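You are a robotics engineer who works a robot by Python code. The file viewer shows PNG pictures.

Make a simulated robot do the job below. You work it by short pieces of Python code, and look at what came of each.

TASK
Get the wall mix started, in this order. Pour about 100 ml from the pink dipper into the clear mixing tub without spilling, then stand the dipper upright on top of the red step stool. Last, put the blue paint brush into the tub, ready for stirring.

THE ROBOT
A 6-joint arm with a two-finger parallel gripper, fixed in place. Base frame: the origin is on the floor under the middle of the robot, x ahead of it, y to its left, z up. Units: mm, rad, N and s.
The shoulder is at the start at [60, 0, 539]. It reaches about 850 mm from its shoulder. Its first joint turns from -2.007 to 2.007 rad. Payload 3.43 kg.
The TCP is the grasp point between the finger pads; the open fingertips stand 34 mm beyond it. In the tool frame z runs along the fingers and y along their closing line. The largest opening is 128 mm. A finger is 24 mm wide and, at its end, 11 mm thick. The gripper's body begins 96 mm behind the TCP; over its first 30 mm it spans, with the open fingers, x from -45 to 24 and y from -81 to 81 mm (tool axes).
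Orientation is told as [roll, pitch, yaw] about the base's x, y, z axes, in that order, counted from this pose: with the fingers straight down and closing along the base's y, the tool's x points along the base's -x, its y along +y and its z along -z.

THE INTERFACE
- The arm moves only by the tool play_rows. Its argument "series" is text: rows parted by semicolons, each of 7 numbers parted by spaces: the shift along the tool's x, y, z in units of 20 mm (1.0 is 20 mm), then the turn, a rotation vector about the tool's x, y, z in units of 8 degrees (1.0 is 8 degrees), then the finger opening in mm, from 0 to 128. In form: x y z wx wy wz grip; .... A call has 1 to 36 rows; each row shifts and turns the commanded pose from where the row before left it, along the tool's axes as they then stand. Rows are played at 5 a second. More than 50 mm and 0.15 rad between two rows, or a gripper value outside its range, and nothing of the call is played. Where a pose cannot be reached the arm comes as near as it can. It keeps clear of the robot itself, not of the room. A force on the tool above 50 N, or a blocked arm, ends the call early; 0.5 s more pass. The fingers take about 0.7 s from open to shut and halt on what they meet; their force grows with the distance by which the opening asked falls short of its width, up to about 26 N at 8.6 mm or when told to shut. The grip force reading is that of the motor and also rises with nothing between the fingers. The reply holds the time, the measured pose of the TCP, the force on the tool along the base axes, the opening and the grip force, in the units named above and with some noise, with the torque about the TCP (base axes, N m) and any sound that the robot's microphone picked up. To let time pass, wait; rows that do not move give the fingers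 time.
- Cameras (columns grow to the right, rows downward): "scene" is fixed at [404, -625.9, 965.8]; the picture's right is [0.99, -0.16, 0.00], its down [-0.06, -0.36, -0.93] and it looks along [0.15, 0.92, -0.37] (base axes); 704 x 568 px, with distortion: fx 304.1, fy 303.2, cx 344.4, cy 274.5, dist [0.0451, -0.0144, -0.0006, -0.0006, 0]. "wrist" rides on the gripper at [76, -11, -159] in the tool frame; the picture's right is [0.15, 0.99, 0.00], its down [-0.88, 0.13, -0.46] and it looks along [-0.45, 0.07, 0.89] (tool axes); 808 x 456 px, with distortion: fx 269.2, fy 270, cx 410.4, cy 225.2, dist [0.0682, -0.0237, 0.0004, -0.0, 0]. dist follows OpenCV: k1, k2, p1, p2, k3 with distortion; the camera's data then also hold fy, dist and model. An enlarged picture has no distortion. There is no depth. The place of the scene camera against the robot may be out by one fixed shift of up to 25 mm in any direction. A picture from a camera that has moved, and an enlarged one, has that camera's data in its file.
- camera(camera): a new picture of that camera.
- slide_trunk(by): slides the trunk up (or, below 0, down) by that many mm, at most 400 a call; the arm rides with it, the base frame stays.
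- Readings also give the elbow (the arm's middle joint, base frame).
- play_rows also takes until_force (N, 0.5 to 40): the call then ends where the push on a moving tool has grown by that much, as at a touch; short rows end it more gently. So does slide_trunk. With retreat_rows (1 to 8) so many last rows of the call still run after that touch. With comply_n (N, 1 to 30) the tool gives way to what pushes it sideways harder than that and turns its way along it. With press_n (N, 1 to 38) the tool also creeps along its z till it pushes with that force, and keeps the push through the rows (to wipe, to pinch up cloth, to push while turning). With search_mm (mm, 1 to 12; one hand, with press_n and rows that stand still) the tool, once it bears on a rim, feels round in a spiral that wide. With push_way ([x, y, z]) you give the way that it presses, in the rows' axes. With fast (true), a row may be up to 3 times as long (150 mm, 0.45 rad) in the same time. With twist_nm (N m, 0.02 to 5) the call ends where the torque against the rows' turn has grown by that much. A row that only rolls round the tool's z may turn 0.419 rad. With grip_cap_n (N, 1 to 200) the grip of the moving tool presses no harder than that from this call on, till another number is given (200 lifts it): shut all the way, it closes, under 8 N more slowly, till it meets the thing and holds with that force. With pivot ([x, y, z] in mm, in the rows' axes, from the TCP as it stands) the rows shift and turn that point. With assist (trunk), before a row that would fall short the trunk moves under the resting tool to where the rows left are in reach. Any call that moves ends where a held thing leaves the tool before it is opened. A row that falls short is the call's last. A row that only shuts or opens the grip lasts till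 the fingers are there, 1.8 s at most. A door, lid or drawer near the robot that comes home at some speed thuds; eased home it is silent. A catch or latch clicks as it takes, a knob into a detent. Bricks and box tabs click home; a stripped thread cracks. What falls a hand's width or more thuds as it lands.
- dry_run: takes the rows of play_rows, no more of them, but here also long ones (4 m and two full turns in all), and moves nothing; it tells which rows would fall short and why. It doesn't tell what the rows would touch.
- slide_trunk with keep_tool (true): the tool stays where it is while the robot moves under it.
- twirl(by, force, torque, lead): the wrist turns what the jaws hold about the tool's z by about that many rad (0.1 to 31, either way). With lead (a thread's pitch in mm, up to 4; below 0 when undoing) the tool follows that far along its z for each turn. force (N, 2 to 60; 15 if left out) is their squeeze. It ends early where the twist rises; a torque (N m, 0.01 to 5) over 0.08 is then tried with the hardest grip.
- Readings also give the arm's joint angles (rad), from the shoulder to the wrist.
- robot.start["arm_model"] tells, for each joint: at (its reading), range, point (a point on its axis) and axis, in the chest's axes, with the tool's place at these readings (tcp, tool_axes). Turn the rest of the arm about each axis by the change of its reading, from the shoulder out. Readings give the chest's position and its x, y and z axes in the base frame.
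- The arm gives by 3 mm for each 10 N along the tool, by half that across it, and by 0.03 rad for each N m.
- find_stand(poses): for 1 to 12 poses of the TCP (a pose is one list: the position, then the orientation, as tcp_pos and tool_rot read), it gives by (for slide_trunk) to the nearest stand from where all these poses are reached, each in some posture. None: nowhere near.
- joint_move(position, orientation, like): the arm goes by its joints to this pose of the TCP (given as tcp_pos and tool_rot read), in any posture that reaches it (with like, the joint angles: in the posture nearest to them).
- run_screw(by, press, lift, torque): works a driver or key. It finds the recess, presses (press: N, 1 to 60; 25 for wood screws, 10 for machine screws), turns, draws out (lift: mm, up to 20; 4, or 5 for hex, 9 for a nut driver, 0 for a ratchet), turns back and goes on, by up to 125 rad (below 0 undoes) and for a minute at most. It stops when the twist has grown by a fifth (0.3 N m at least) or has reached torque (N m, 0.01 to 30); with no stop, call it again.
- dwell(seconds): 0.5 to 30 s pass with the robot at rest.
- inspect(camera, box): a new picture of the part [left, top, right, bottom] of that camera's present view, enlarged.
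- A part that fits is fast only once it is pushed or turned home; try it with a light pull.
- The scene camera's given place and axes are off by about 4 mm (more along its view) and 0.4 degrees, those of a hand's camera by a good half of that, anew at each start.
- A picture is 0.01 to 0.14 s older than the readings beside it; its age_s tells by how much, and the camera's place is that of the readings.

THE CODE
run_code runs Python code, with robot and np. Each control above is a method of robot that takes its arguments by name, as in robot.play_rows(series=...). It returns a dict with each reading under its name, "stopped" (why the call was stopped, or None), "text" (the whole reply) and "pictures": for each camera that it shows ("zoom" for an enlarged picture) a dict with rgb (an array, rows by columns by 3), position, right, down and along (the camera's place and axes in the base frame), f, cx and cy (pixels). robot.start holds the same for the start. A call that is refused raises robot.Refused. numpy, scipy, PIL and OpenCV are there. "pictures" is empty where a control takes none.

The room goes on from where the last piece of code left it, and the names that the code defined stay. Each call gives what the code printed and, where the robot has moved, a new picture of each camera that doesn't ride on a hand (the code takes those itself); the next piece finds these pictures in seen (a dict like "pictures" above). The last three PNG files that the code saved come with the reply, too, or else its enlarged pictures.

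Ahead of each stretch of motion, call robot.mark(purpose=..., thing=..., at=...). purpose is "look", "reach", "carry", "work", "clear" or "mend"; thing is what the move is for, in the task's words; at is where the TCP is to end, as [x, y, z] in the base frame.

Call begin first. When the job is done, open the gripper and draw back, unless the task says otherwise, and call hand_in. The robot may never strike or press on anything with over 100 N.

Request:
begin()

```text
The code runs in /workdir/runs/start0.
clock: 0.0
tcp_pos: [230.5, 378.1, 520.2]
tool_rot: [0.0, 0.0, 0.001]
contact_force: [0.3, -0.3, -0.1]
ft_torque: [-0.03, -0.02, -0.01]
gripper_width: 128.2
grasp_force: 0.0
joint angles: [-1.147, 0.271, 0.0, 1.562, 0.0, 1.309, 1.145]
elbow: [107.7, 103.6, 816.7]
trunk travel left (down, up): [-219.0, 771.0]
chest position: [-0.5, -1.1, 540.2]
chest axes: [[1.0, 0.0004, 0.0], [-0.0004, 1.0, 0.0], [0.0, 0.0, 1.0]]
at 0 s; pictures: scene
```

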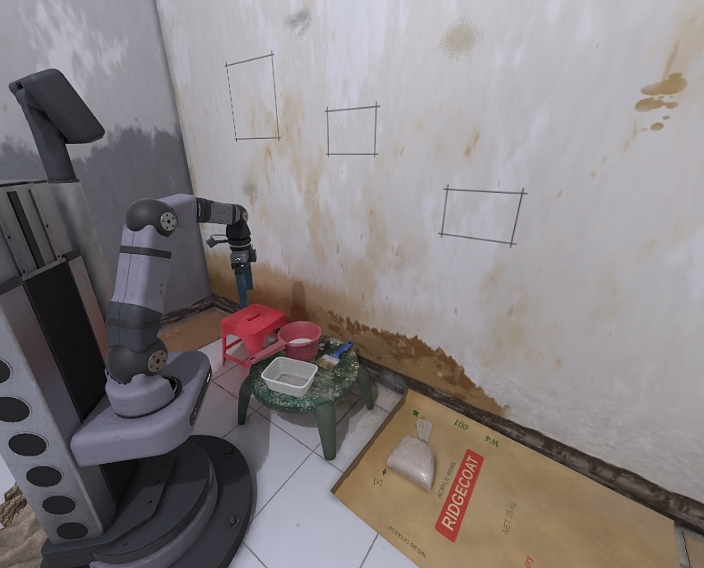

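```python
from PIL import Image
import cv2, json
print({k:v for k,v in robot.start.items() if k not in('pictures','text')})
z=robot.inspect(camera="scene",box=[210,285,390,430])
zp=z['pictures']['zoom']; print({k:v for k,v in zp.items() if k!='rgb'}, zp['rgb'].shape)
Image.fromarray(zp['rgb']).save('z0.png')
w=robot.camera(camera="wrist")
wp=w['pictures']['wrist']; print({k:v for k,v in wp.items() if k!='rgb'})
Image.fromarray(wp['rgb']).save('w0.png')
print(z['text']);print(w['text'])
```

```text
{'stopped': None, 'clock': 0.0, 'tcp_pos': [230.5, 378.1, 520.2], 'tool_rot': [0.0, 0.0, 0.001], 'contact_force': [0.3, -0.3, -0.1], 'ft_torque': [-0.03, -0.02, -0.01], 'gripper_width': 128.2, 'grasp_force': 0.0, 'joint angles': [-1.147, 0.271, 0.0, 1.562, 0.0, 1.309, 1.145], 'elbow': [107.7, 103.6, 816.7], 'trunk travel left (down, up)': [-219.0, 771.0], 'chest position': [-0.5, -1.1, 540.2], 'chest axes': [[1.0, 0.0004, 0.0], [-0.0004, 1.0, 0.0], [0.0, 0.0, 1.0]], 'arm_model': {'at': [-1.14598, 0.27122, 0.0, 1.56172, 0.0, 1.30847, 1.14546], 'range': [[-1.95477, 1.95477], [-0.31416, 2.70526], [0.0, 0.0], [0.03491, 2.56563], [-2.86234, 2.86234], [-2.00713, 2.00713], [-3.00197, 3.00197]], 'point': [[60.0, 0.0, -100.0], [60.0, 0.0, 0.0], [69.8, 21.8, 85.8], [106.7, 103.2, 276.8], [149.0, 196.8, 285.4], [231.1, 378.1, 232.0], [231.1, 378.1, 162.0]], 'axis': [[0.0, 0.0, -1.0], [-0.9111, 0.4122, 0.0], [0.0, 0.0, 0.0], [-0.9111, 0.4122, 0.0], [0.3981, 0.8799, -0.2593], [-0.9111, 0.4122, 0.0], [0.0, 0.0, -1.0]], 'slides': [False, False, False, False, False, False, False], 'tcp': [231.1, 378.1, -19.0], 'tool_axes': [[-1.0, -0.0005, 0.0], [-0.0005, 1.0, 0.0], [0.0, 0.0, -1.0]]}}
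{'position': array([ 404. , -625.9,  965.8]), 'right': array([ 0.9865, -0.1636,  0.    ]), 'down': array([-0.06  , -0.3619, -0.9303]), 'along': array([ 0.1522,  0.9178, -0.3668]), 'f': 1197.8, 'cx': 524.5, 'cy': -39.9, 'age_s': 0.108} (570, 704, 3)
{'position': array([154.6, 366.7, 679.3]), 'right': array([-1.478e-01,  9.890e-01, -4.000e-04]), 'down': array([0.88  , 0.1316, 0.4564]), 'along': array([ 0.4515,  0.0671, -0.8898]), 'f': 269.2, 'cx': 410.4, 'cy': 225.2, 'fy': 270.0, 'dist': array([ 0.0682, -0.0237,  0.0004, -0.    ,  0.    ]), 'model': 'radial', 'age_s': 0.015}
3.94 times; it has an f, cx and cy of its own
taken
at 0 s; pictures: z0.png, w0.png
```

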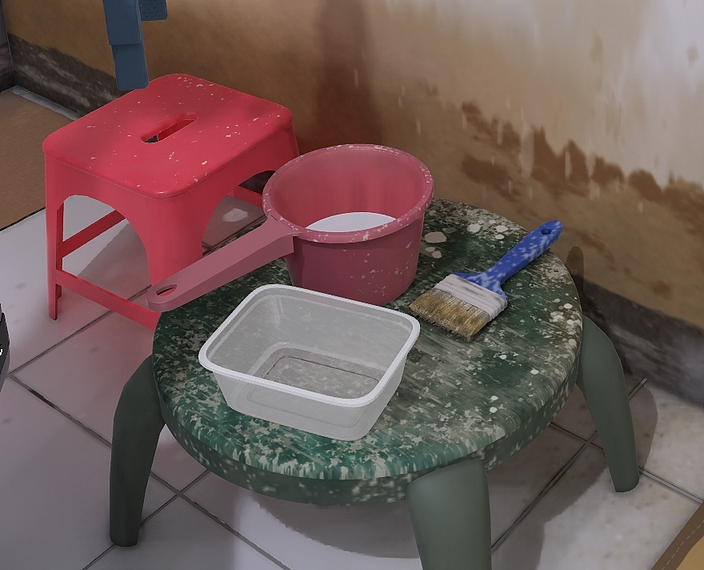

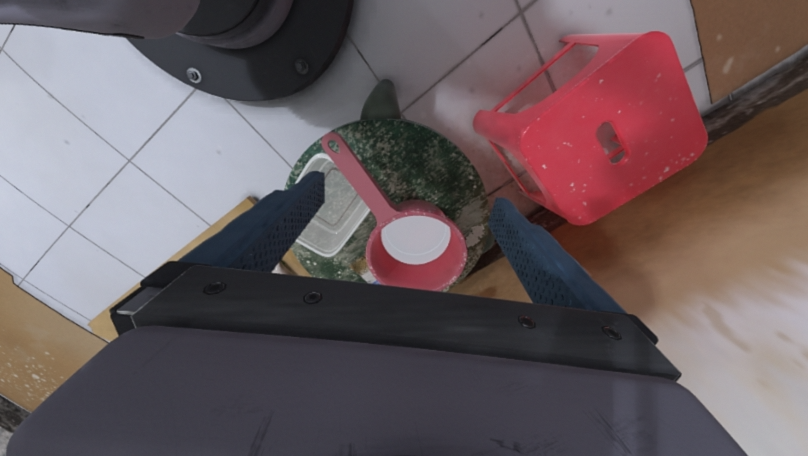

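```python
P={}
def zoom(cam,box,name):
    z=robot.inspect(camera=cam,box=box); p=z['pictures']['zoom']; P[name]=p
    Image.fromarray(p['rgb']).save(name+'.png'); print(name,{k:v for k,v in p.items() if k!='rgb'},p['rgb'].shape); return p
P['z0']=zp;P['w0']=wp
zoom('wrist',[280,110,500,300],'wz1')
zoom('wrist',[460,20,720,240],'wz2')
zoom('scene',[243,312,333,402],'sz1')
```

```text
wz1 {'position': array([154.6, 366.7, 679.3]), 'right': array([-1.478e-01,  9.890e-01, -4.000e-04]), 'down': array([0.88  , 0.1316, 0.4564]), 'along': array([ 0.4515,  0.0671, -0.8898]), 'f': 652.8, 'cx': 451.8, 'cy': 275.4, 'age_s': 0.015} (455, 808, 3)
wz2 {'position': array([154.6, 366.7, 679.3]), 'right': array([-1.478e-01,  9.890e-01, -4.000e-04]), 'down': array([0.88  , 0.1316, 0.4564]), 'along': array([ 0.4515,  0.0671, -0.8898]), 'f': 574.6, 'cx': 36.7, 'cy': 423.7, 'age_s': 0.015} (455, 808, 3)
sz1 {'position': array([ 404. , -625.9,  965.8]), 'right': array([ 0.9865, -0.1636,  0.    ]), 'down': array([-0.06  , -0.3619, -0.9303]), 'along': array([ 0.1522,  0.9178, -0.3668]), 'f': 1932.1, 'cx': 708.1, 'cy': -237.6, 'age_s': 0.108} (570, 704, 3)
at 0 s; pictures: wz1.png, wz2.png, sz1.png
```

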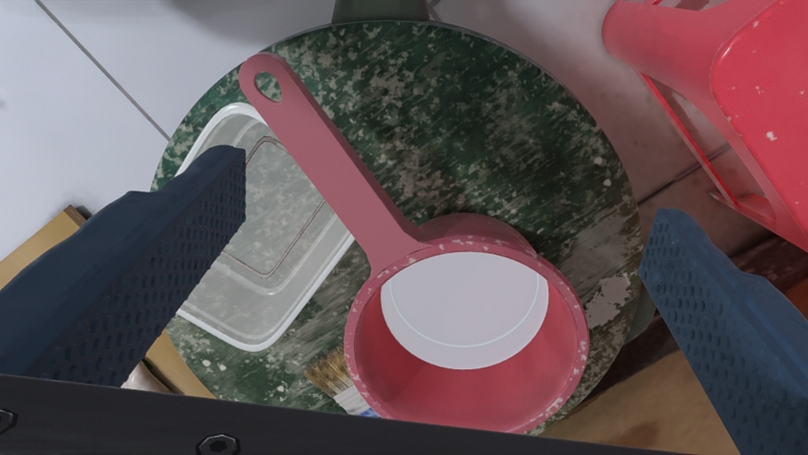

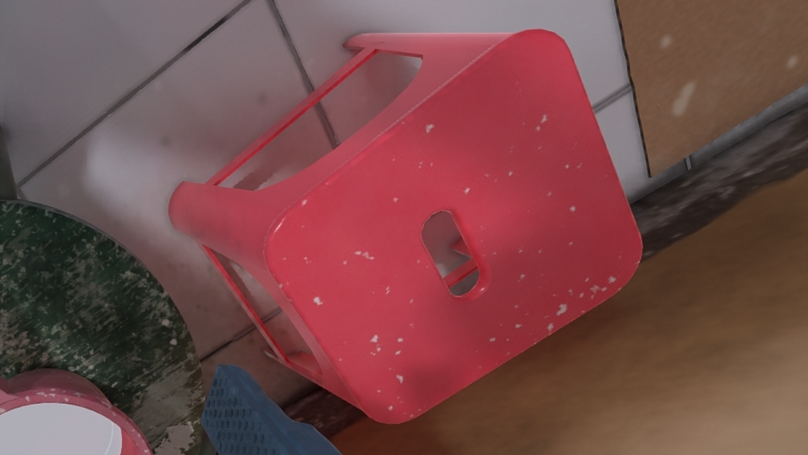

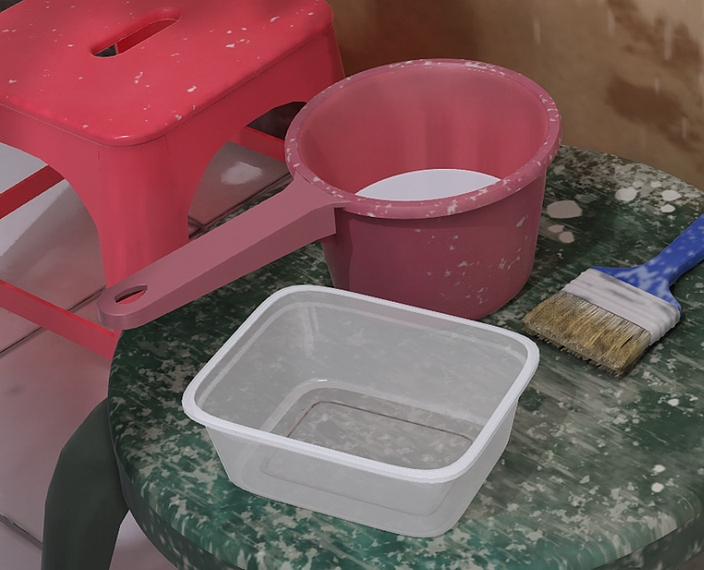

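```python
def ray(p,u,v):
    if 'dist' in p and p.get('dist') is not None:
        K=np.array([[p['f'],0,p['cx']],[0,p.get('fy',p['f']),p['cy']],[0,0,1.]])
        x,y=cv2.undistortPoints(np.array([[[u,v]]],float),K,np.array(p['dist'],float))[0,0]
    else:
        x=(u-p['cx'])/p['f'];y=(v-p['cy'])/p['f']
    d=np.array(p['along'])+x*np.array(p['right'])+y*np.array(p['down'])
    return np.array(p['position'],float)+p.get('off',0),d/np.linalg.norm(d)
def proj(p,X):
    X=np.atleast_2d(X)-(np.array(p['position'])+p.get('off',0))
    z=X@p['along'];x=X@p['right']/z;y=X@p['down']/z
    if p.get('dist') is not None:
        k1,k2,p1,p2,k3=p['dist'];r2=x*x+y*y;s=1+k1*r2+k2*r2*r2
        x,y=x*s+2*p1*x*y+p2*(r2+2*x*x),y*s+p1*(r2+2*y*y)+2*p2*x*y
    return np.c_[p['cx']+p['f']*x,p['cy']+p.get('fy',p['f'])*y]
def tri(*obs):
    A=np.zeros((3,3));b=np.zeros(3);R=[]
    for p,u,v in obs:
        o,d=ray(P[p] if isinstance(p,str) else p,u,v);M=np.eye(3)-np.outer(d,d);A+=M;b+=M@o;R.append((o,M))
    X=np.linalg.solve(A,b)
    return X.round(1),[(M@(X-o)).round(1) for o,M in R]
def onz(p,u,v,z):
    o,d=ray(P[p] if isinstance(p,str) else p,u,v);return o+d*(z-o[2])/d[2]
print('handle hole',tri(('wz1',267,86),('sz1',131,294)))
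print('stool hole',tri(('wz2',454,254),('sz1',136,33)))
print('stool spot',tri(('wz2',318,301),('sz1',191,88)))
zoom('scene',[205,225,295,315],'sz2')
zoom('scene',[210,290,300,380],'sz3')
zoom('scene',[295,320,365,390],'sz4')
```

```text
handle hole (array([238.7, 277.6, 317. ]), [array([-0.3, -0.1, -0. ]), array([0.3, 0.1, 0. ])])
stool hole (array([191.3, 674.1, 258.9]), [array([2. , 0.7, 0.7]), array([-2. , -0.7, -0.7])])
stool spot (array([237.8, 590.9, 257.5]), [array([1.4, 0.5, 0.5]), array([-1.4, -0.5, -0.5])])
sz2 {'position': array([ 404. , -625.9,  965.8]), 'right': array([ 0.9865, -0.1636,  0.    ]), 'down': array([-0.06  , -0.3619, -0.9303]), 'along': array([ 0.1522,  0.9178, -0.3668]), 'f': 1923.4, 'cx': 944.3, 'cy': 313.1, 'age_s': 0.108} (570, 704, 3)
sz3 {'position': array([ 404. , -625.9,  965.8]), 'right': array([ 0.9865, -0.1636,  0.    ]), 'down': array([-0.06  , -0.3619, -0.9303]), 'along': array([ 0.1522,  0.9178, -0.3668]), 'f': 1930.3, 'cx': 914.5, 'cy': -98.2, 'age_s': 0.108} (570, 704, 3)
sz4 {'position': array([ 404. , -625.9,  965.8]), 'right': array([ 0.9865, -0.1636,  0.    ]), 'down': array([-0.06  , -0.3619, -0.9303]), 'along': array([ 0.1522,  0.9178, -0.3668]), 'f': 2486.4, 'cx': 469.3, 'cy': -372.6, 'age_s': 0.108} (570, 704, 3)
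at 0 s; pictures: sz2.png, sz3.png, sz4.png
```

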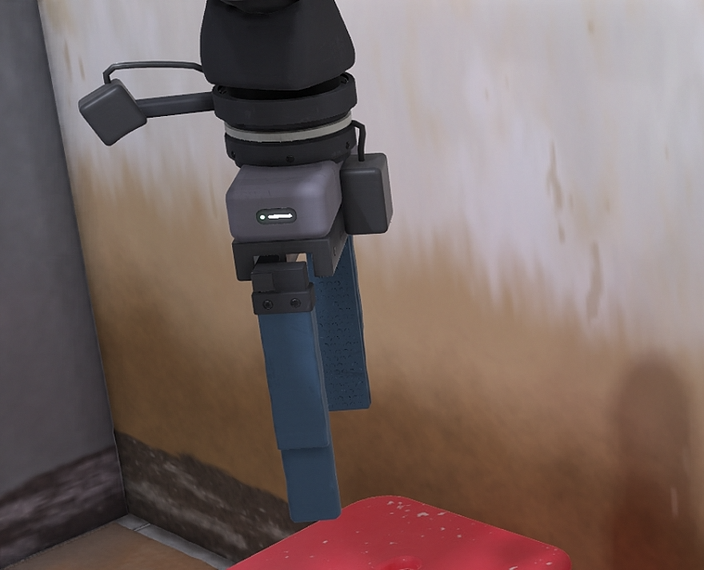

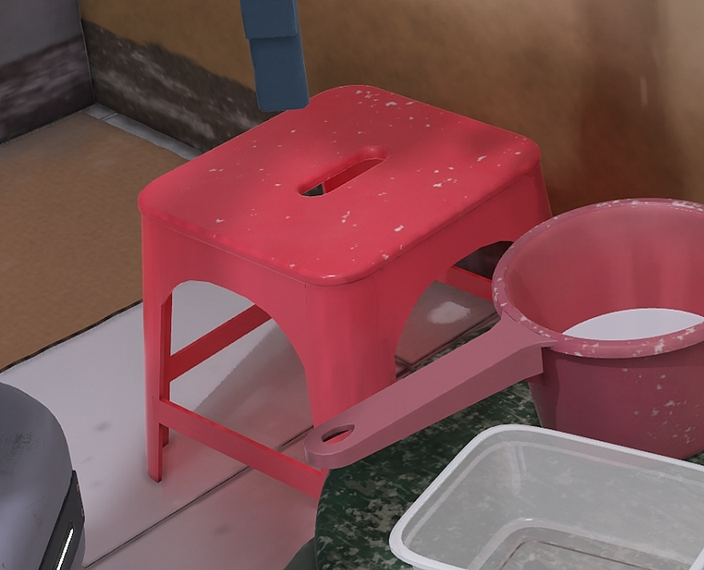

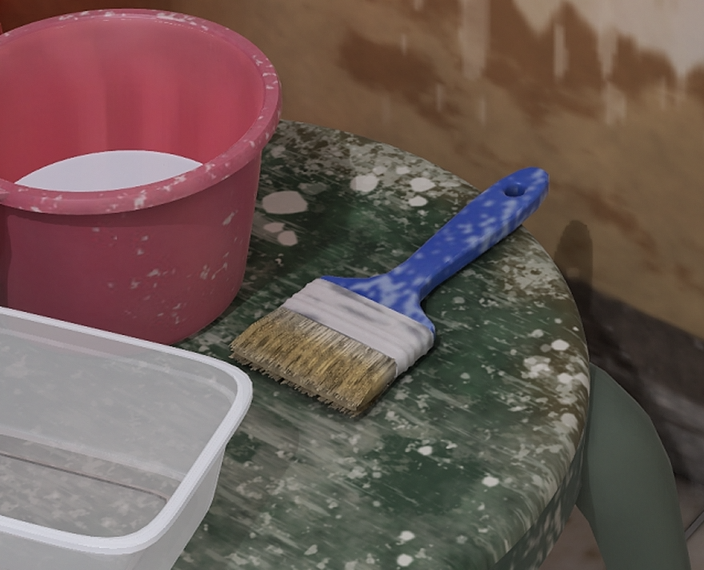

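```python
for X in [[218.5,303.1,486.2],[242.5,303.1,486.2],[242.5,314.1,486.2],[242.5,442.1,486.2],[154.6,366.7,679.3]]:
    print(X,proj(P['sz2'],np.array(X)).round(1),proj(P['wz1'],np.array(X)).round(1))
for X in [[218.5,314.1,486.2],[218.5,442.1,486.2],[218.5,453.1,486.2]]:
    print(X,proj(P['wz1'],np.array(X)).round(1))
def crop(name,box,s,out,pts=None):
    im=Image.fromarray(P[name]['rgb']).crop(box).resize(((box[2]-box[0])*s,(box[3]-box[1])*s),Image.BICUBIC)
    a=np.array(im)
    if pts is not None:
        for u,v in pts: cv2.circle(a,(int((u+.5-box[0])*s),int((v+.5-box[1])*s)),1,(0,255,0),-1)
    Image.fromarray(a).save(out)
crop('wz1',(320,190,620,450),3,'c1.png')
crop('sz1',(270,40,580,330),3,'c2.png')
```

```text
[218.5, 303.1, 486.2] [[300.2 545.9]] [[211.6 141.6]]
[242.5, 303.1, 486.2] [[347.9 542.3]] [[213.  215.1]]
[242.5, 314.1, 486.2] [[350.4 532.5]] [[248.  219.8]]
[242.5, 442.1, 486.2] [[376.5 431. ]] [[637.7 272.8]]
code3:12: RuntimeWarning: invalid value encountered in divide
  z=X@p['along'];x=X@p['right']/z;y=X@p['down']/z
[154.6, 366.7, 679.3] [[141.2 160.3]] [[nan nan]]
[218.5, 314.1, 486.2] [[248.5 146.9]]
[218.5, 442.1, 486.2] [[658.7 205.7]]
[218.5, 453.1, 486.2] [[692.4 210.5]]
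at 0 s; pictures: c1.png, c2.png
```

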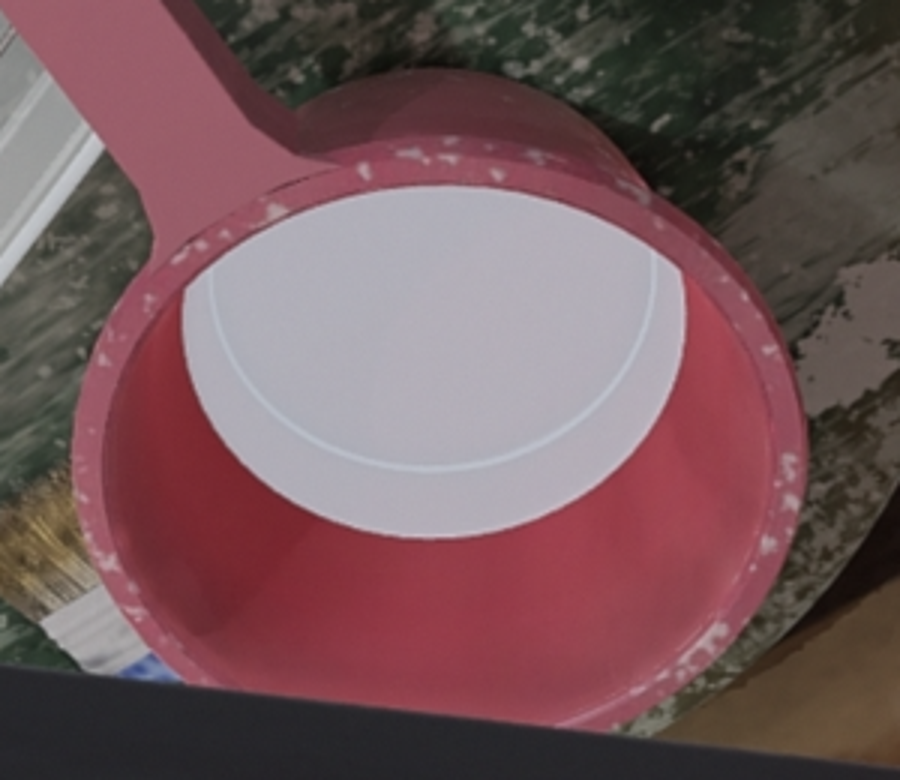

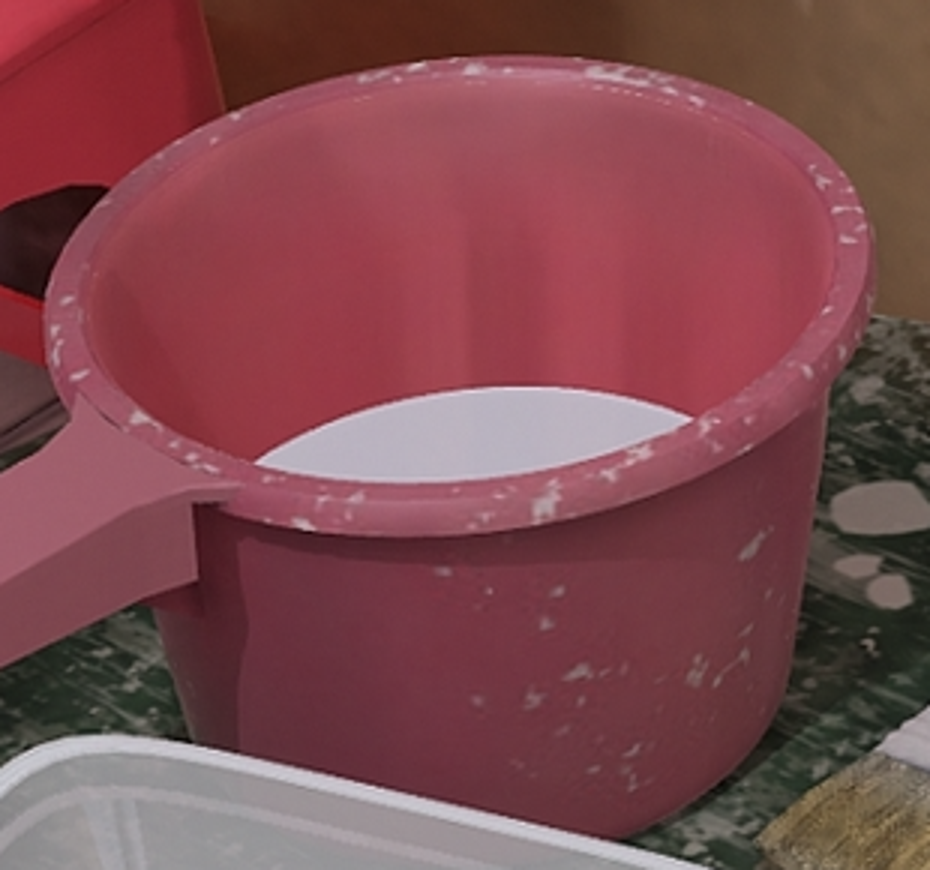

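```python
zoom('scene',[190,390,410,568],'sz5')
zoom('wrist',[0,0,400,330],'wz3')
zoom('wrist',[300,0,620,180],'wz4')
```

```text
sz5 {'position': array([ 404. , -625.9,  965.8]), 'right': array([ 0.9865, -0.1636,  0.    ]), 'down': array([-0.06  , -0.3619, -0.9303]), 'along': array([ 0.1522,  0.9178, -0.3668]), 'f': 986.2, 'cx': 492.7, 'cy': -364.6, 'age_s': 0.108} (570, 704, 3)
wz3 {'position': array([154.6, 366.7, 679.3]), 'right': array([-1.478e-01,  9.890e-01, -4.000e-04]), 'down': array([0.88  , 0.1316, 0.4564]), 'along': array([ 0.4515,  0.0671, -0.8898]), 'f': 367.7, 'cx': 586.7, 'cy': 313.9, 'age_s': 0.015} (455, 808, 3)
wz4 {'position': array([154.6, 366.7, 679.3]), 'right': array([-1.478e-01,  9.890e-01, -4.000e-04]), 'down': array([0.88  , 0.1316, 0.4564]), 'along': array([ 0.4515,  0.0671, -0.8898]), 'f': 696.7, 'cx': 282.2, 'cy': 565.0, 'age_s': 0.015} (455, 808, 3)
at 0 s; pictures: sz5.png, wz3.png, wz4.png
```

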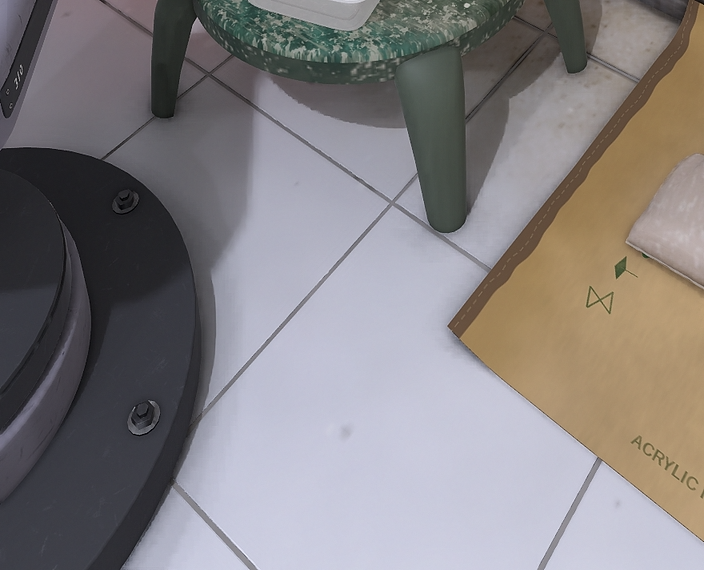

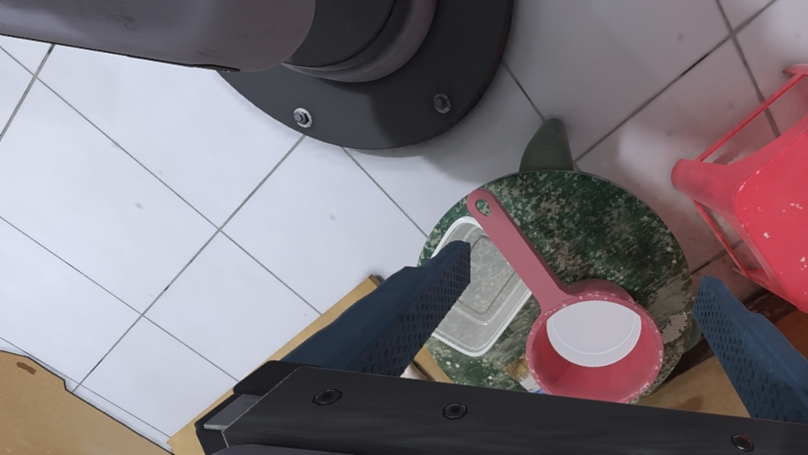

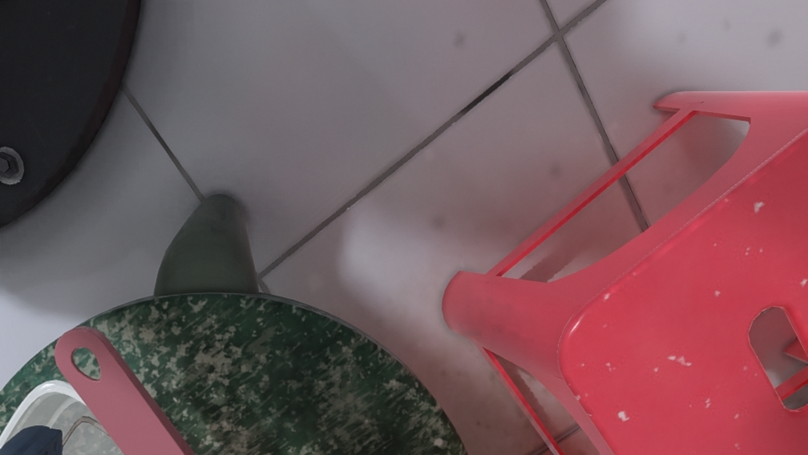

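```python
from scipy.optimize import least_squares
from scipy.spatial.transform import Rotation as Rot
import copy
RAW={k:dict(v) for k,v in P.items()}
def is_scene(p): return abs(p['position'][1]+625.9)<1 and abs(p['position'][0]-404)<1
def corr(p,c):
    q=dict(p)
    A=np.array([p['right'],p['down'],p['along']]).T
    U,_,Vt=np.linalg.svd(A);A=U@Vt
    if is_scene(p): t,r=c[0:3],c[3:6]; q['position']=np.array(p['position'])+t
    else: t,r=c[6:9],c[9:12]; q['position']=np.array(p['position'])+A@t
    B=A@Rot.from_rotvec(np.radians(r)).as_matrix()
    q['right'],q['down'],q['along']=B.T
    return q
known=[([218.5,303.1,486.2],[('sz2',290,523)]),([242.5,303.1,486.2],[('sz2',339,519)]),([242.5,442.1,486.2],[('sz2',370,408)]),
       ([218.5,314.1,486.2],[('wz1',246,148)]),([242.5,314.1,486.2],[('wz1',246,221)]),([218.5,442.1,486.2],[('wz1',657,208)]),([242.5,442.1,486.2],[('wz1',638,273)])]
pts=[([('wz1',267,86),('sz1',131,294)],None),([('wz2',318,301),('sz1',191,88)],None),
     ([('wz4',258,277),('sz5',208,74)],0),([('wz3',332,216),('sz5',346,432)],0),
     ([('wz3',303,117),('sz5',143,417)],None),([('wz3',441,103),('sz5',125,202)],None),([('wz3',375,275),('sz5',448,326)],None),
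     ([('wz2',429,128),('sz3',219,221)],None),([('wz2',400,379),('sz3',481,158)],None),([('wz2',573,208),('sz3',299,127)],None)]
def ba(known,pts,show=True):
    X0=np.concatenate([tri(*[(RAW[n],u,v) for n,u,v in o])[0] for o,z in pts])
    def res(x,sh=False):
        c=x[:12];r=[];C={}
        def g(n):
            if n not in C:C[n]=corr(RAW[n],c)
            return C[n]
        for X,o in known:
            for n,u,v in o:
                e=proj(g(n),np.array(X))[0]-[u,v];r+=list(e/2.5)
                if sh:print('k',n,e.round(1))
        for i,(o,z) in enumerate(pts):
            X=x[12+3*i:15+3*i];es=[]
            for n,u,v in o:
                e=proj(g(n),X)[0]-[u,v];r+=list(e/1.0);es.append(e.round(1))
            if z is not None:r.append((X[2]-z)/1.0)
            if sh:print(i,X.round(1),es)
        r+=list(c[0:3]/14)+list(c[3:6]/.3)+list(c[6:9]/2)+list(c[9:12]/.2)
        return np.array(r)
    s=least_squares(res,np.r_[np.zeros(12),X0],loss='soft_l1')
    res(s.x,show);print(s.x[:12].round(2));return s.x[:12]
CAL=ba(known,pts)
```

```text
k sz2 [ 1.1 -0.6]
k sz2 [ 0.3 -0.1]
k sz2 [-0.4  0.3]
k wz1 [ 0.5 -0.1]
k wz1 [0.1 0. ]
k wz1 [ 0.6 -1.6]
k wz1 [-1.4  0.6]
0 [241.5 275.4 304.7] [array([0. , 0.3]), array([-0.3,  0.1])]
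1 [239.9 601.6 236.6] [array([-0.1, -0.3]), array([ 0.3, -0.1])]
2 [212.7 353.9  -0. ] [array([-0.,  0.]), array([-0., -0.])]
3 [370.6 -71.   -0. ] [array([0.1, 1.3]), array([-0.4,  0.1])]
4 [206.5 -59.5  46.6] [array([0. , 0.1]), array([-0.,  0.])]
5 [156.6 148.1  47.4] [array([-0. , -0.3]), array([ 0.2, -0. ])]
6 [468.3  -1.4   8.4] [array([-0.1, -1.1]), array([ 0.3, -0.2])]
7 [113.7 633.9 234.4] [array([-0.1, -0.7]), array([ 0.8, -0.2])]
8 [293.1 693.8 236.1] [array([-0. , -0.1]), array([ 0.1, -0.1])]
9 [150.8 759.8 238.8] [array([0.2, 5.1]), array([-2.4,  0.5])]
[ 4.030e+00  6.140e+00 -1.167e+01 -2.400e-01 -1.000e-01 -1.500e-01
  3.400e-01 -3.000e-01  3.900e-01  1.000e-02  3.000e-02  7.000e-02]
at 0 s; pictures: none, as the robot has not moved
```

```python
pts=pts[:-1]
CAL=ba(known,pts,False)
def recal():
    for k in RAW:P[k]=corr(RAW[k],CAL)
recal()
def zoom(cam,box,name,save=True):
    z=robot.inspect(camera=cam,box=[int(b) for b in box]); p=z['pictures']['zoom']; RAW[name]=p;P[name]=corr(p,CAL)
    if save:Image.fromarray(p['rgb']).save(name+'.png')
    return P[name]
def cam(c,name,save=True):
    p=robot.camera(camera=c)['pictures'][c];RAW[name]=p;P[name]=corr(p,CAL)
    if save:Image.fromarray(p['rgb']).save(name+'.png')
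    return P[name]
def c1(u,v):return ('wz1',320+u/3-.5,190+v/3-.5)
def c2(u,v):return ('sz1',270+u/3-.5,40+v/3-.5)
def fitcircle(obs,x0,fix=None):
    def res(x):
        r=[np.linalg.norm(onz(n,u,v,x[2])[:2]-x[:2])-x[3] for n,u,v in obs]
        if fix:
            for i,val in fix.items(): r.append((x[i]-val)*20)
        return r
    s=least_squares(res,x0);return s.x.round(1),np.round(s.fun,1)
inner=[c1(*a) for a in [(183,292),(300,215),(440,186),(580,213),(683,272),(752,365),(772,460),(745,570),(670,660),(103,450),(125,360),(130,570),(200,665)]]+[c2(*a) for a in [(255,463),(400,483),(560,463),(697,418),(800,335),(835,240),(770,140),(640,92),(500,82),(330,105),(190,175),(88,310),(130,400)]]
print('rim inner',fitcircle(inner,[380,390,310,70]))
outer=[c1(*a) for a in [(73,440),(100,335),(85,540),(150,650),(806,440),(780,330),(785,560),(700,680)]]+[c2(*a) for a in [(45,310),(100,200),(250,105),(510,55),(700,80),(820,150),(876,260)]]
print('rim outer',fitcircle(outer,[380,390,310,70]))
liq=[c1(*a) for a in [(183,310),(200,395),(260,475),(340,522),(435,539),(540,517),(620,460),(672,380),(686,300)]]+[c2(*a) for a in [(257,461),(330,422),(420,396),(520,386),(620,395),(695,416)]]
print('liq',fitcircle(liq,[380,390,250,60]))
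ring=[c1(*a) for a in [(211,275),(228,350),(280,418),(350,456),(430,469),(520,452),(595,402),(643,330),(655,265)]]
print('ring',fitcircle(ring,[380,390,250,60],{2:220}))
tab=[('wz1',*a) for a in [(152,187),(176,132),(215,85),(300,35),(390,20),(480,36),(560,82),(612,148),(640,230),(630,325),(590,385)]]+[('z0',*a) for a in [(435,198),(500,213),(570,272),(582,320),(153,350),(165,308)]]
print('table',fitcircle(tab,[380,330,210,170]))
```

```text
[  2.86   5.93 -12.11  -0.22  -0.04  -0.12   0.33  -0.28   0.27   0.02
   0.04   0.04]
rim inner (array([401.3, 413.4, 304.6,  75.5]), array([-0.2, -0.1,  0.6,  0.3,  0.9,  0.9,  0.7,  0.2, -0.6,  0.9,  1.6,
       -0.2,  0.6, -0.2, -0.4, -1.7, -0.7, -1. ,  0.3,  1.6,  0.3, -1. ,
       -0.5, -3. ,  0.1,  0.4]))
rim outer (array([401. , 414. , 305. ,  83.9]), array([ 0. ,  1.1, -0.5, -0.8, -0.6,  0.8, -0.9,  0.2, -0. , -0.7, -0.2,
        0.8,  1. , -0.8,  0.6]))
liq (array([401.1, 413.9, 233.2,  64.9]), array([ 0.8, -0.1, -0.7, -0.4,  0. , -0.2, -1.1, -0.4,  0.9, -0.5, -0.2,
       -0.2,  0.1,  0.5,  1.5]))
ring (array([393.1, 412.2, 220. ,  58.7]), array([-0.2, -0.1,  0.3,  0.1,  0.1, -0. , -0.5, -0.1,  0.4,  0. ]))
table (array([416.3, 358. , 195.9, 206.7]), array([-1.8, -1.4, -0.6,  0.8,  2.3,  2.9,  2.4, -0.5, -1.4, -1.2, -5.4,
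        0.5,  4.5,  1.1,  0.4, -0.3, -2.3]))
at 0 s; pictures: none, as the robot has not moved
```

```python
print('ring',fitcircle(ring,[380,390,250,60],{0:401.1,1:413.7}))
zoom('wrist',[285,125,400,265],'wz5')
zoom('scene',[250,345,325,405],'sz6')
zoom('scene',[240,325,305,380],'sz7')
```

```text
ring (array([401.1, 413.7, 204.6,  60.7]), array([-0.2, -0.1,  0.3,  0.1,  0.1, -0. , -0.5, -0.1,  0.4,  0. , -0. ]))
at 0 s; pictures: wz5.png, sz6.png, sz7.png
```

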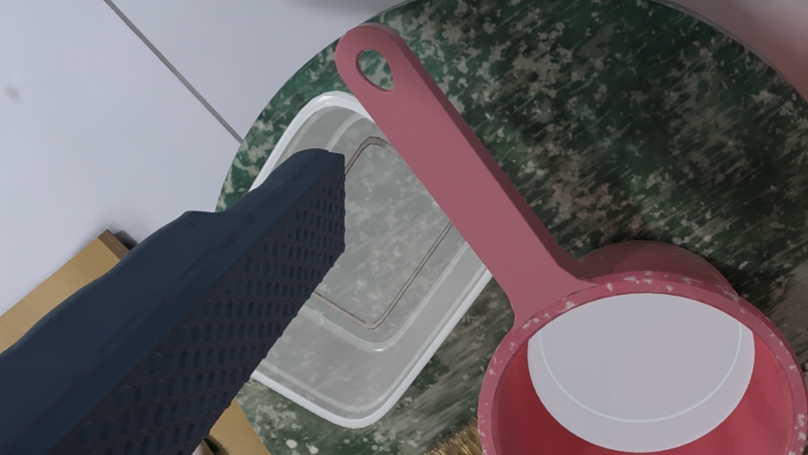

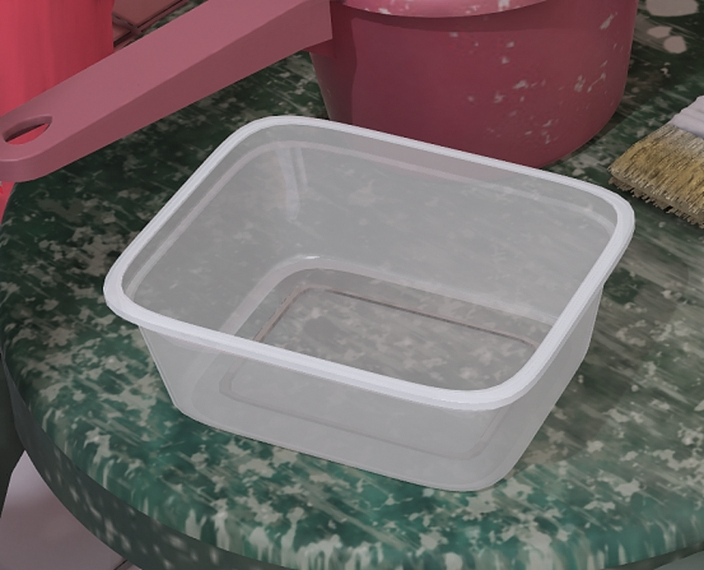

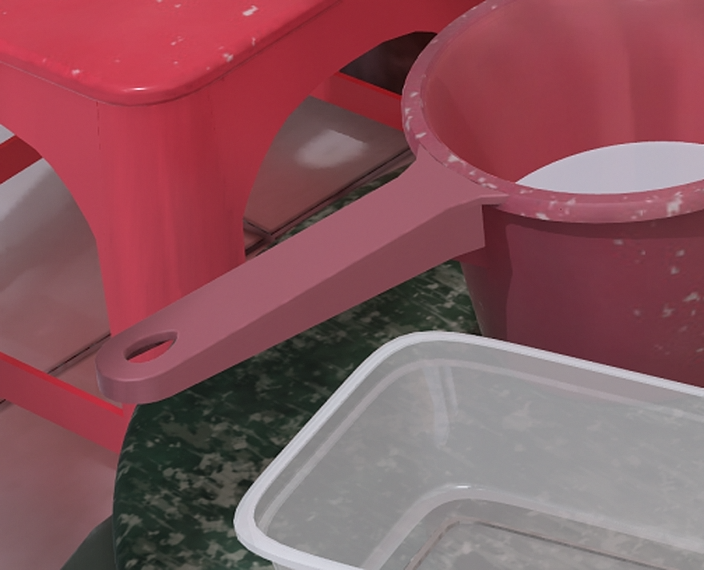

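```python
def sdrr(q,cx,cy,a,hx,hy,r):
    c,s=np.cos(a),np.sin(a);d=q[:2]-[cx,cy];l=np.abs([c*d[0]+s*d[1],-s*d[0]+c*d[1]])-[hx-r,hy-r]
    return np.linalg.norm(np.maximum(l,0))+min(max(l),0)-r
def fitrr(obs,x0,zfix=None):
    def res(x):
        r=[sdrr(onz(n,u,v,x[6]),*x[:6]) for n,u,v in obs]
        if zfix is not None:r.append((x[6]-zfix)*10)
        return r
    s=least_squares(res,x0);return s.x.round(2),np.round(s.fun,1)
tubo=[('sz6',*a) for a in [(104,288),(130,245),(190,181),(245,126),(285,115),(350,124),(450,147),(560,173),(615,192),(634,220),(590,293),(540,370),(480,405),(400,395),(250,355),(130,317)]]+[('wz5',*a) for a in [(250,189),(285,132),(310,101),(335,91),(355,96),(492,277),(440,347),(390,410),(358,428),(330,421),(290,399),(252,377)]]
print('tub rim',fitrr(tubo,[370,250,-.5,90,70,20,260]))
print('tub floor corner',tri(('wz5',371,328),('sz6',541,346)),tri(('wz5',372,139),('sz6',224,395)))
print('handle: hole',tri(('wz5',375,70),('sz7',151,346)))
print('neck R',tri(('wz5',556,264),('sz7',449,207)),'neck L',tri(('wz5',508,295),('sz7',449,207)),tri(('wz5',556,264),('sz7',399,177)))
for n,L in [('wz5',[(336,60),(350,90),(400,155),(450,221),(508,295),(515,320),(400,42),(450,113),(500,186),(556,264),(345,33)]),('sz7',[(95,360),(140,321),(250,259),(399,177),(449,207),(350,268),(250,326),(165,372),(100,372)])]:
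    for u,v in L:print(n,u,v,onz(n,u,v,304.5).round(1))
sto=[('wz2',*a) for a in [(266,245),(285,212),(350,165),(440,92),(515,36),(545,29),(570,55),(605,145),(641,240),(630,280),(550,335),(470,384),(400,422),(370,415),(320,345),(280,285)]]
print('stool',fitrr(sto,[200,690,.6,100,130,25,236],234))
```

```text
tub rim (array([361.69, 250.77,  -0.51,  85.16,  61.95,  25.71, 255.39]), array([ 0.4, -0.1, -0.5,  0.1, -0.6, -0.3,  0.6,  1.1, -0.1, -0.1, -1. ,
       -0.2, -0.3,  0.7,  1.5, -0.3, -0.7, -0.8, -1. ,  0.7,  0.4, -0.9,
        0.1, -0.3,  0.5, -0.2,  0.6,  0.7]))
tub floor corner (array([420.3, 251.8, 202.4]), [array([-0.1, -0. , -0. ]), array([0.1, 0. , 0. ])]) (array([303.9, 249.1, 198.5]), [array([-0.4, -0.1, -0.1]), array([0.4, 0.1, 0.1])])
handle: hole (array([241.7, 275.8, 304.3]), [array([-0.1, -0. , -0. ]), array([0.1, 0. , 0. ])])
neck R (array([330.3, 361.2, 286.8]), [array([4.3, 1.6, 1.8]), array([-4.3, -1.6, -1.8])]) neck L (array([336.4, 339.5, 304.4]), [array([-0.1, -0. , -0. ]), array([0.1, 0. , 0. ])]) (array([317.9, 360.2, 304.7]), [array([0.4, 0.1, 0.2]), array([-0.4, -0.1, -0.2])])
wz5 336 60 [240.1 259.9 304.5]
wz5 350 90 [251.6 265.7 304.5]
wz5 400 155 [276.5 287.3 304.5]
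wz5 450 221 [303.7 310.6 304.5]
wz5 508 295 [336.5 339.6 304.5]
wz5 515 320 [349.1 344.  304.5]
wz5 400 42 [228.9 285.8 304.5]
wz5 450 113 [255.1 307.7 304.5]
wz5 500 186 [284.1 331.4 304.5]
wz5 556 264 [317.5 360.  304.5]
wz5 345 33 [228.7 263.5 304.5]
sz7 95 360 [224.4 270.9 304.5]
sz7 140 321 [236.6 289.8 304.5]
sz7 250 259 [269.8 319.2 304.5]
sz7 399 177 [318.2 360.8 304.5]
sz7 449 207 [336.3 339.3 304.5]
sz7 350 268 [303.9 308.5 304.5]
sz7 250 326 [272.9 281.2 304.5]
sz7 165 372 [247.6 260.9 304.5]
sz7 100 372 [226.8 264.3 304.5]
stool (array([ 1.91940e+02,  6.92720e+02,  8.50000e-01,  1.08800e+02,
        1.09470e+02, -2.30874e+03,  2.34000e+02]), array([-3.8,  1.6,  0.1,  2.7,  2.1, -6.5, -1.8,  0.1,  1.8, -3.9,  1.9,
        2.8, -0.9, -1.2,  2.1,  2.9,  0. ]))
at 0 s; pictures: none, as the robot has not moved
```

```python
print([k for k in robot.camera(camera='scene').keys()])
for n,u,v in sto:print(onz(n,u,v,234).round(0),end=' ')
print('slot',onz('wz2',440,210,236),onz('wz2',467,298,236),onz('wz2',432,262,236),onz('wz2',475,243,236))
print('brush',[onz('sz4',u,v,z).round(0) for u,v,z in [(232,350,205),(358,412,205),(283,306,215),(396,362,215),(320,279,215),(432,331,215),(400,277,212),(514,189,213),(540,170,212)]])
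# handle underside
DC=np.array([401.1,413.7]);HA=np.arctan2(413.7-275.8,401.1-241.7);hd=np.array([np.cos(HA),np.sin(HA),0]);hr=np.array([np.sin(HA),-np.cos(HA),0])
def onplane(p,u,v,X0,n):
    o,d=ray(P[p],u,v);return o+d*((X0-o)@n)/(d@n)
for u,v in [(449,207),(350,268),(250,326),(165,372),(455,257),(350,307),(250,358),(170,397),(484,246)]:
    X=onplane('sz7',u,v,np.r_[DC,0]+14*hr,hr);print(u,v,round((np.r_[DC,0]-X)@hd,1),X[2].round(1))
zz,rr,aa=np.meshgrid((np.arange(200)+.5)/2,np.sqrt((np.arange(60)+.5)/60),(np.arange(90)+.5)/90*np.pi,indexing='ij')
Rz=60.7+zz*.147;xx=Rz*rr*np.cos(aa);dv=np.pi*Rz**2*.5/60/90/1000
def vol(t):
    t=np.radians(t);return dv[(zz-100)*np.cos(t)-(xx-75.4)*np.sin(t)<0].sum()
print(dv[zz<28.6].sum(),[(t,round(vol(t))) for t in range(48,72,2)])
AM=robot.start['arm_model'];R0=np.diag([-1.,1,-1])
JI=[0,1,3,4,5,6];LO=np.array(AM['range'])[JI,0];HI=np.array(AM['range'])[JI,1]
def fk(q,cz=540.2,full=False):
    R=np.eye(3);t=np.array([-.5,-.5,cz-.7]);ps=[]
    for j,a in zip(JI,q):
        p=np.array(AM['point'][j]);ax=np.array(AM['axis'][j]);ax=ax/np.linalg.norm(ax)
        ps.append(R@p+t)
        Rj=Rot.from_rotvec(ax*(a-AM['at'][j])).as_matrix();t=t+R@(p-Rj@p);R=R@Rj
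    out=(R@np.array(AM['tcp'])+t,R@np.array(AM['tool_axes']).T)
    return out+(ps,) if full else out
def ik(p,R,q0,cz=540.2):
    def res(q):
        a,B=fk(q,cz);return np.r_[a-p,200*Rot.from_matrix(B@R.T).as_rotvec()]
    s=least_squares(res,np.clip(q0,LO+1e-4,HI-1e-4),bounds=(LO,HI));return s.x,np.linalg.norm(s.fun)
def rpy2R(r):return Rot.from_euler('xyz',r).as_matrix()@R0
def R2rpy(R):return Rot.from_matrix(R@R0).as_euler('xyz')
q0=np.array(robot.start['joint angles'])[JI];print(fk(q0))
for th in [30,40,45,50,55,60]:
    R=rpy2R([0,-np.radians(th),HA]);p=np.r_[DC,295]-hd*128-R[:,2]*5
    for cz in [400,540,700]:
        q,e=ik(p,R,q0,cz);print(th,cz,q.round(2),round(e,1),fk(q,cz,True)[2][4].round(0))
```

```text
['stopped', 'text', 'taken', 'pictures']
[206. 549. 234.] [181. 555. 234.] [144. 590. 234.] [ 92. 632. 234.] [ 56. 665. 234.] [ 49. 682. 234.] [ 60. 706. 234.] [106. 761. 234.] [161. 825. 234.] [189. 835. 234.] [239. 799. 234.] [289. 756. 234.] [332. 713. 234.] [329. 684. 234.] [275. 618. 234.] [233. 569. 234.] slot [162.89028421 665.22588886 236.        ] [220.73755993 716.08113475 236.        ] [198.78697669 676.48499187 236.        ] [180.92907223 701.85597486 236.        ]
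brush [array([454., 345., 205.]), array([507., 292., 205.]), array([480., 361., 215.]), array([527., 312., 215.]), array([499., 379., 215.]), array([547., 331., 215.]), array([538., 379., 212.]), array([606., 441., 213.]), array([623., 457., 212.])]
449 207 97.8 304.6
350 268 141.0 302.9
250 326 182.2 302.6
165 372 215.4 303.5
455 257 97.1 283.2
350 307 142.6 287.7
250 358 183.6 290.5
170 397 214.7 293.3
484 246 84.1 280.8
353.1851372568401 [(48, 342), (50, 306), (52, 272), (54, 240), (56, 211), (58, 184), (60, 159), (62, 135), (64, 114), (66, 94), (68, 76), (70, 59)]
(array([230.12719297, 377.58137838, 520.50685324]), array([[-9.99998135e-01, -1.98006410e-03, -2.42648098e-04],
       [-1.97993338e-03,  9.99998020e-01, -5.37793511e-04],
       [ 2.43712483e-04, -5.37312081e-04, -9.99999826e-01]]))
30 400 [-1.03  0.02  2.29 -0.46  0.36  0.71] 0.0 [207. 246. 517.]
30 540 [-1.03  0.44  2.38 -2.42  0.24  2.71] 0.0 [207. 246. 517.]
30 700 [-1.07  1.02  2.13 -2.66  0.5   3.  ] 16.1 [204. 266. 522.]
40 400 [-1.08 -0.02  2.45 -1.36  0.23  1.64] 0.0 [180. 222. 491.]
40 540 [-1.08  0.49  2.49 -2.65  0.54  3.  ] 2.5 [179. 225. 492.]
40 700 [-1.08  1.13  2.23  0.29 -0.9   0.1 ] 0.0 [180. 222. 491.]
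45 400 [-1.1  -0.02  2.52 -1.92  0.29  2.22] 0.0 [167. 212. 476.]
45 540 [-1.13  0.52  2.51 -2.61  0.67  3.  ] 9.9 [165. 223. 482.]
45 700 [-1.1   1.19  2.23  0.31 -1.05  0.12] 0.0 [167. 212. 476.]
50 400 [-1.13 -0.01  2.57 -2.18  0.39  2.5 ] 3.8 [158. 206. 463.]
50 540 [-1.17  0.56  2.52 -2.58  0.78  3.  ] 17.9 [153. 221. 472.]
50 700 [-1.13  1.26  2.23  0.34 -1.19  0.15] 0.0 [156. 202. 460.]
55 400 [-1.17  0.03  2.57 -2.22  0.49  2.57] 15.1 [150. 212. 454.]
55 540 [-1.21  0.6   2.53 -2.54  0.89  3.  ] 26.5 [143. 220. 461.]
55 700 [-1.15  1.33  2.2   0.37 -1.33  0.17] 0.0 [146. 193. 442.]
60 400 [-1.22  0.09  2.57 -2.24  0.61  2.64] 25.6 [141. 219. 441.]
60 540 [-1.24  0.65  2.53 -2.52  1.    3.  ] 35.4 [135. 219. 450.]
60 700 [-1.18  1.41  2.17  0.4  -1.45  0.19] 0.0 [137. 185. 423.]
at 0 s; pictures: none, as the robot has not moved
```

```python
P['s0']=corr(robot.start['pictures']['scene'],CAL);RAW['s0']=robot.start['pictures']['scene']
print('chest plate',[onz('s0',u,v,425).round(0) for u,v in [(72,440),(172,428),(195,395),(209,360),(195,351),(140,402)]])
print('wall foot',[onz('s0',u,v,0).round(0) for u,v in [(213,307),(380,382),(500,440),(676,522)]],onz('wz2',636,203,0),onz('wz2',806,105,0))
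Rz_=lambda a:Rot.from_euler('z',a).as_matrix()
def grip(th,r,z): return np.array([-r,0,z]),rpy2R([0,-np.radians(th),0])
def dip2tool(c,Rd,G): return c+Rd@G[0],Rd@G[1]
TUB=np.array([361.7,250.8]);TA=-.51
def pourpose(psi,phi,t,lip):
    d=np.array([np.cos(phi),np.sin(phi),0]);ax=np.cross([0,0,1],d)
    Rt=Rot.from_rotvec(ax*t).as_matrix();return lip-Rt@(d*80),Rt@Rz_(psi)
G=grip(62,135,-10)
qb=np.array([-1.18,1.41,2.17,.4,-1.45,.19])
rad=np.radians
for cz in [700,780,860]:
    q,e=ik(*dip2tool(np.r_[DC,305],Rz_(HA),G),qb,cz);print(cz,'grasp',q.round(2),round(e,1),fk(q,cz,True)[2][4].round(0),fk(q,cz,True)[2][2].round(0))
    for psi,phi in [(41,-49),(20,-70),(10,-80),(0,-90),(10,-65),(0,-65),(-10,-65),(20,110),(0,90),(-10,80)]:
        d=np.array([np.cos(rad(phi)),np.sin(rad(phi))])
        p,R=dip2tool(*pourpose(rad(psi),rad(phi),rad(55),np.r_[TUB-10*d,305]),G)
        q2,e=ik(p,R,q,cz);print('   pour',psi,phi,q2.round(2),round(e,1),fk(q2,cz,True)[2][4].round(0))
    for psi in [41,60,79]:
        q2,e=ik(*dip2tool(np.array([192,691,341.]),Rz_(rad(psi)),G),q,cz);print('   stool',psi,q2.round(2),round(e,1),fk(q2,cz,True)[2][4].round(0))
def pose6(p,R):return [float(x) for x in np.r_[p,R2rpy(R)]]
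print(robot.find_stand(poses=[pose6(*dip2tool(np.r_[DC,305],Rz_(HA),G))])['text'])
for psi,phi in [(41,-49),(20,-70),(10,-80),(0,-90),(10,-65),(0,-65),(-10,-65)]:
    d=np.array([np.cos(rad(phi)),np.sin(rad(phi))])
    print(psi,phi,robot.find_stand(poses=[pose6(*dip2tool(np.r_[DC,305],Rz_(HA),G))]+[pose6(*dip2tool(*pourpose(rad(psi),rad(phi),rad(t),np.r_[TUB-10*d,z]),G)) for t,z in[(0,375),(30,350),(55,305)]])['text'])
```

```text
chest plate [array([-43., -92., 425.]), array([137., -96., 425.]), array([156.,  -7., 425.]), array([156., 123., 425.]), array([107., 173., 425.]), array([ 41.,  -8., 425.])]
wall foot [array([-156., 1302.,   -0.]), array([743., 431.,   0.]), array([1084.,   83.,    0.]), array([1399., -226.,   -0.])] [ 128.41735183 1035.94064665    0.        ] [  15.02651    1151.10624455    0.        ]
700 grasp [-1.19  1.45  2.15  0.42 -1.5   0.21] 0.0 [131. 180. 413.] [170. 277. 699.]
   pour 41 -49 [ 0.13  1.7   2.44 -1.17 -1.67  0.09] 0.0 [114.  -8. 432.]
   pour 20 -70 [-1.79  1.56  2.39  0.99 -1.75  1.7 ] 0.0 [ 38.  98. 432.]
   pour 10 -80 [-1.84  1.43  2.28  1.16 -1.51  1.56] 0.0 [ 16. 157. 432.]
   pour 0 -90 [-1.81  1.35  2.14  1.32 -1.37  1.37] 0.0 [  5. 218. 432.]
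   pour 10 -65 [-1.75  1.26  2.57  0.88 -1.52  1.66] 6.1 [ 37. 127. 500.]
   pour 0 -65 [-1.7   0.97  2.57  0.93 -1.19  1.49] 14.3 [ 36. 178. 545.]
   pour -10 -65 [-1.58  0.71  2.57  0.95 -0.89  1.29] 7.1 [ 58. 214. 598.]
   pour 20 110 [-1.84  1.43  2.28  1.7  -1.16 -0.43] 0.0 [ 15. 159. 432.]
   pour 0 90 [-1.76  1.33  1.96  2.13 -1.22 -0.89] 0.0 [  5. 283. 432.]
   pour -10 80 [-1.7   1.34  1.75  2.29 -1.33 -1.06] 0.0 [ 16. 345. 432.]
   stool 41 [-1.86  1.46  1.17  1.46 -0.94 -0.58] 0.0 [-77. 457. 449.]
   stool 60 [-1.69  1.32  1.64  0.71 -0.94 -0.13] 0.0 [ 14. 382. 449.]
   stool 79 [-1.38  1.29  1.8   0.01 -1.02 -0.  ] 0.0 [124. 341. 449.]
780 grasp [-1.19  1.71  1.86  0.42 -1.47  0.19] 0.0 [131. 180. 413.] [166. 268. 703.]
   pour 41 -49 [ 0.13  1.9   2.13 -1.16 -1.63  0.18] 0.0 [114.  -8. 432.]
   pour 20 -70 [-1.79  1.8   2.09  0.98 -1.71  1.65] 0.0 [ 38.  98. 432.]
   pour 10 -80 [-1.84  1.69  2.    1.16 -1.5   1.53] 0.0 [ 16. 157. 432.]
   pour 0 -90 [-1.81  1.62  1.86  1.32 -1.37  1.36] 0.0 [  5. 218. 432.]
   pour 10 -65 [-1.72  1.52  2.34  0.84 -1.54  1.68] 0.0 [ 41. 124. 508.]
   pour 0 -65 [-1.65  1.28  2.42  0.8  -1.31  1.62] 0.0 [ 46. 163. 556.]
   pour -10 -65 [-1.56  1.05  2.44  0.79 -1.04  1.51] 0.0 [ 61. 204. 600.]
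   pour 20 110 [-1.84  1.69  1.99  1.71 -1.17 -0.46] 0.0 [ 15. 159. 432.]
   pour 0 90 [-1.76  1.59  1.69  2.13 -1.22 -0.9 ] 0.0 [  5. 283. 432.]
   pour -10 80 [-1.7   1.61  1.47  2.29 -1.34 -1.06] 0.0 [ 16. 345. 432.]
   stool 41 [-1.86  1.78  0.79  1.51 -0.94 -0.66] 0.0 [-77. 457. 449.]
   stool 60 [-1.69  1.58  1.38  0.71 -0.94 -0.13] 0.0 [ 14. 382. 449.]
   stool 79 [-1.38  1.55  1.54  0.01 -1.03 -0.  ] 0.0 [124. 341. 449.]
860 grasp [-1.19  1.97  1.5   0.43 -1.38  0.15] 0.0 [131. 180. 413.] [155. 241. 711.]
   pour 41 -49 [ 0.13  2.11  1.79 -1.16 -1.58  0.31] 0.0 [114.  -8. 432.]
   pour 20 -70 [-1.79  2.02  1.75  0.97 -1.65  1.55] 0.0 [ 38.  98. 432.]
   pour 10 -80 [-1.84  1.94  1.66  1.17 -1.46  1.45] 0.0 [ 16. 157. 432.]
   pour 0 -90 [-1.81  1.89  1.52  1.34 -1.35  1.29] 0.0 [  5. 218. 432.]
   pour 10 -65 [-1.72  1.76  2.04  0.84 -1.51  1.64] 0.0 [ 41. 124. 508.]
   pour 0 -65 [-1.65  1.55  2.16  0.8  -1.32  1.63] 0.0 [ 46. 163. 556.]
   pour -10 -65 [-1.56  1.35  2.22  0.76 -1.09  1.57] 0.0 [ 61. 204. 600.]
   pour 20 110 [-1.84  1.94  1.65  1.75 -1.18 -0.56] 0.0 [ 15. 159. 432.]
   pour 0 90 [-1.76  1.87  1.33  2.16 -1.26 -0.96] 0.0 [  5. 283. 432.]
   pour -10 80 [-1.7   1.91  1.08  2.31 -1.4  -1.13] 0.0 [ 16. 345. 432.]
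   stool 41 [-1.84  2.17  0.23  1.61 -0.86 -0.87] 18.2 [-62. 440. 465.]
   stool 60 [-1.69  1.9   0.97  0.76 -0.87 -0.21] 0.0 [ 14. 382. 449.]
   stool 79 [-1.38  1.84  1.18  0.01 -0.96 -0.  ] 0.0 [124. 341. 449.]
by: 200.0
41 -49 by: None
20 -70 by: None
10 -80 by: 200.0
0 -90 by: 200.0
10 -65 by: None
0 -65 by: None
-10 -65 by: None
at 0 s; pictures: scene
```

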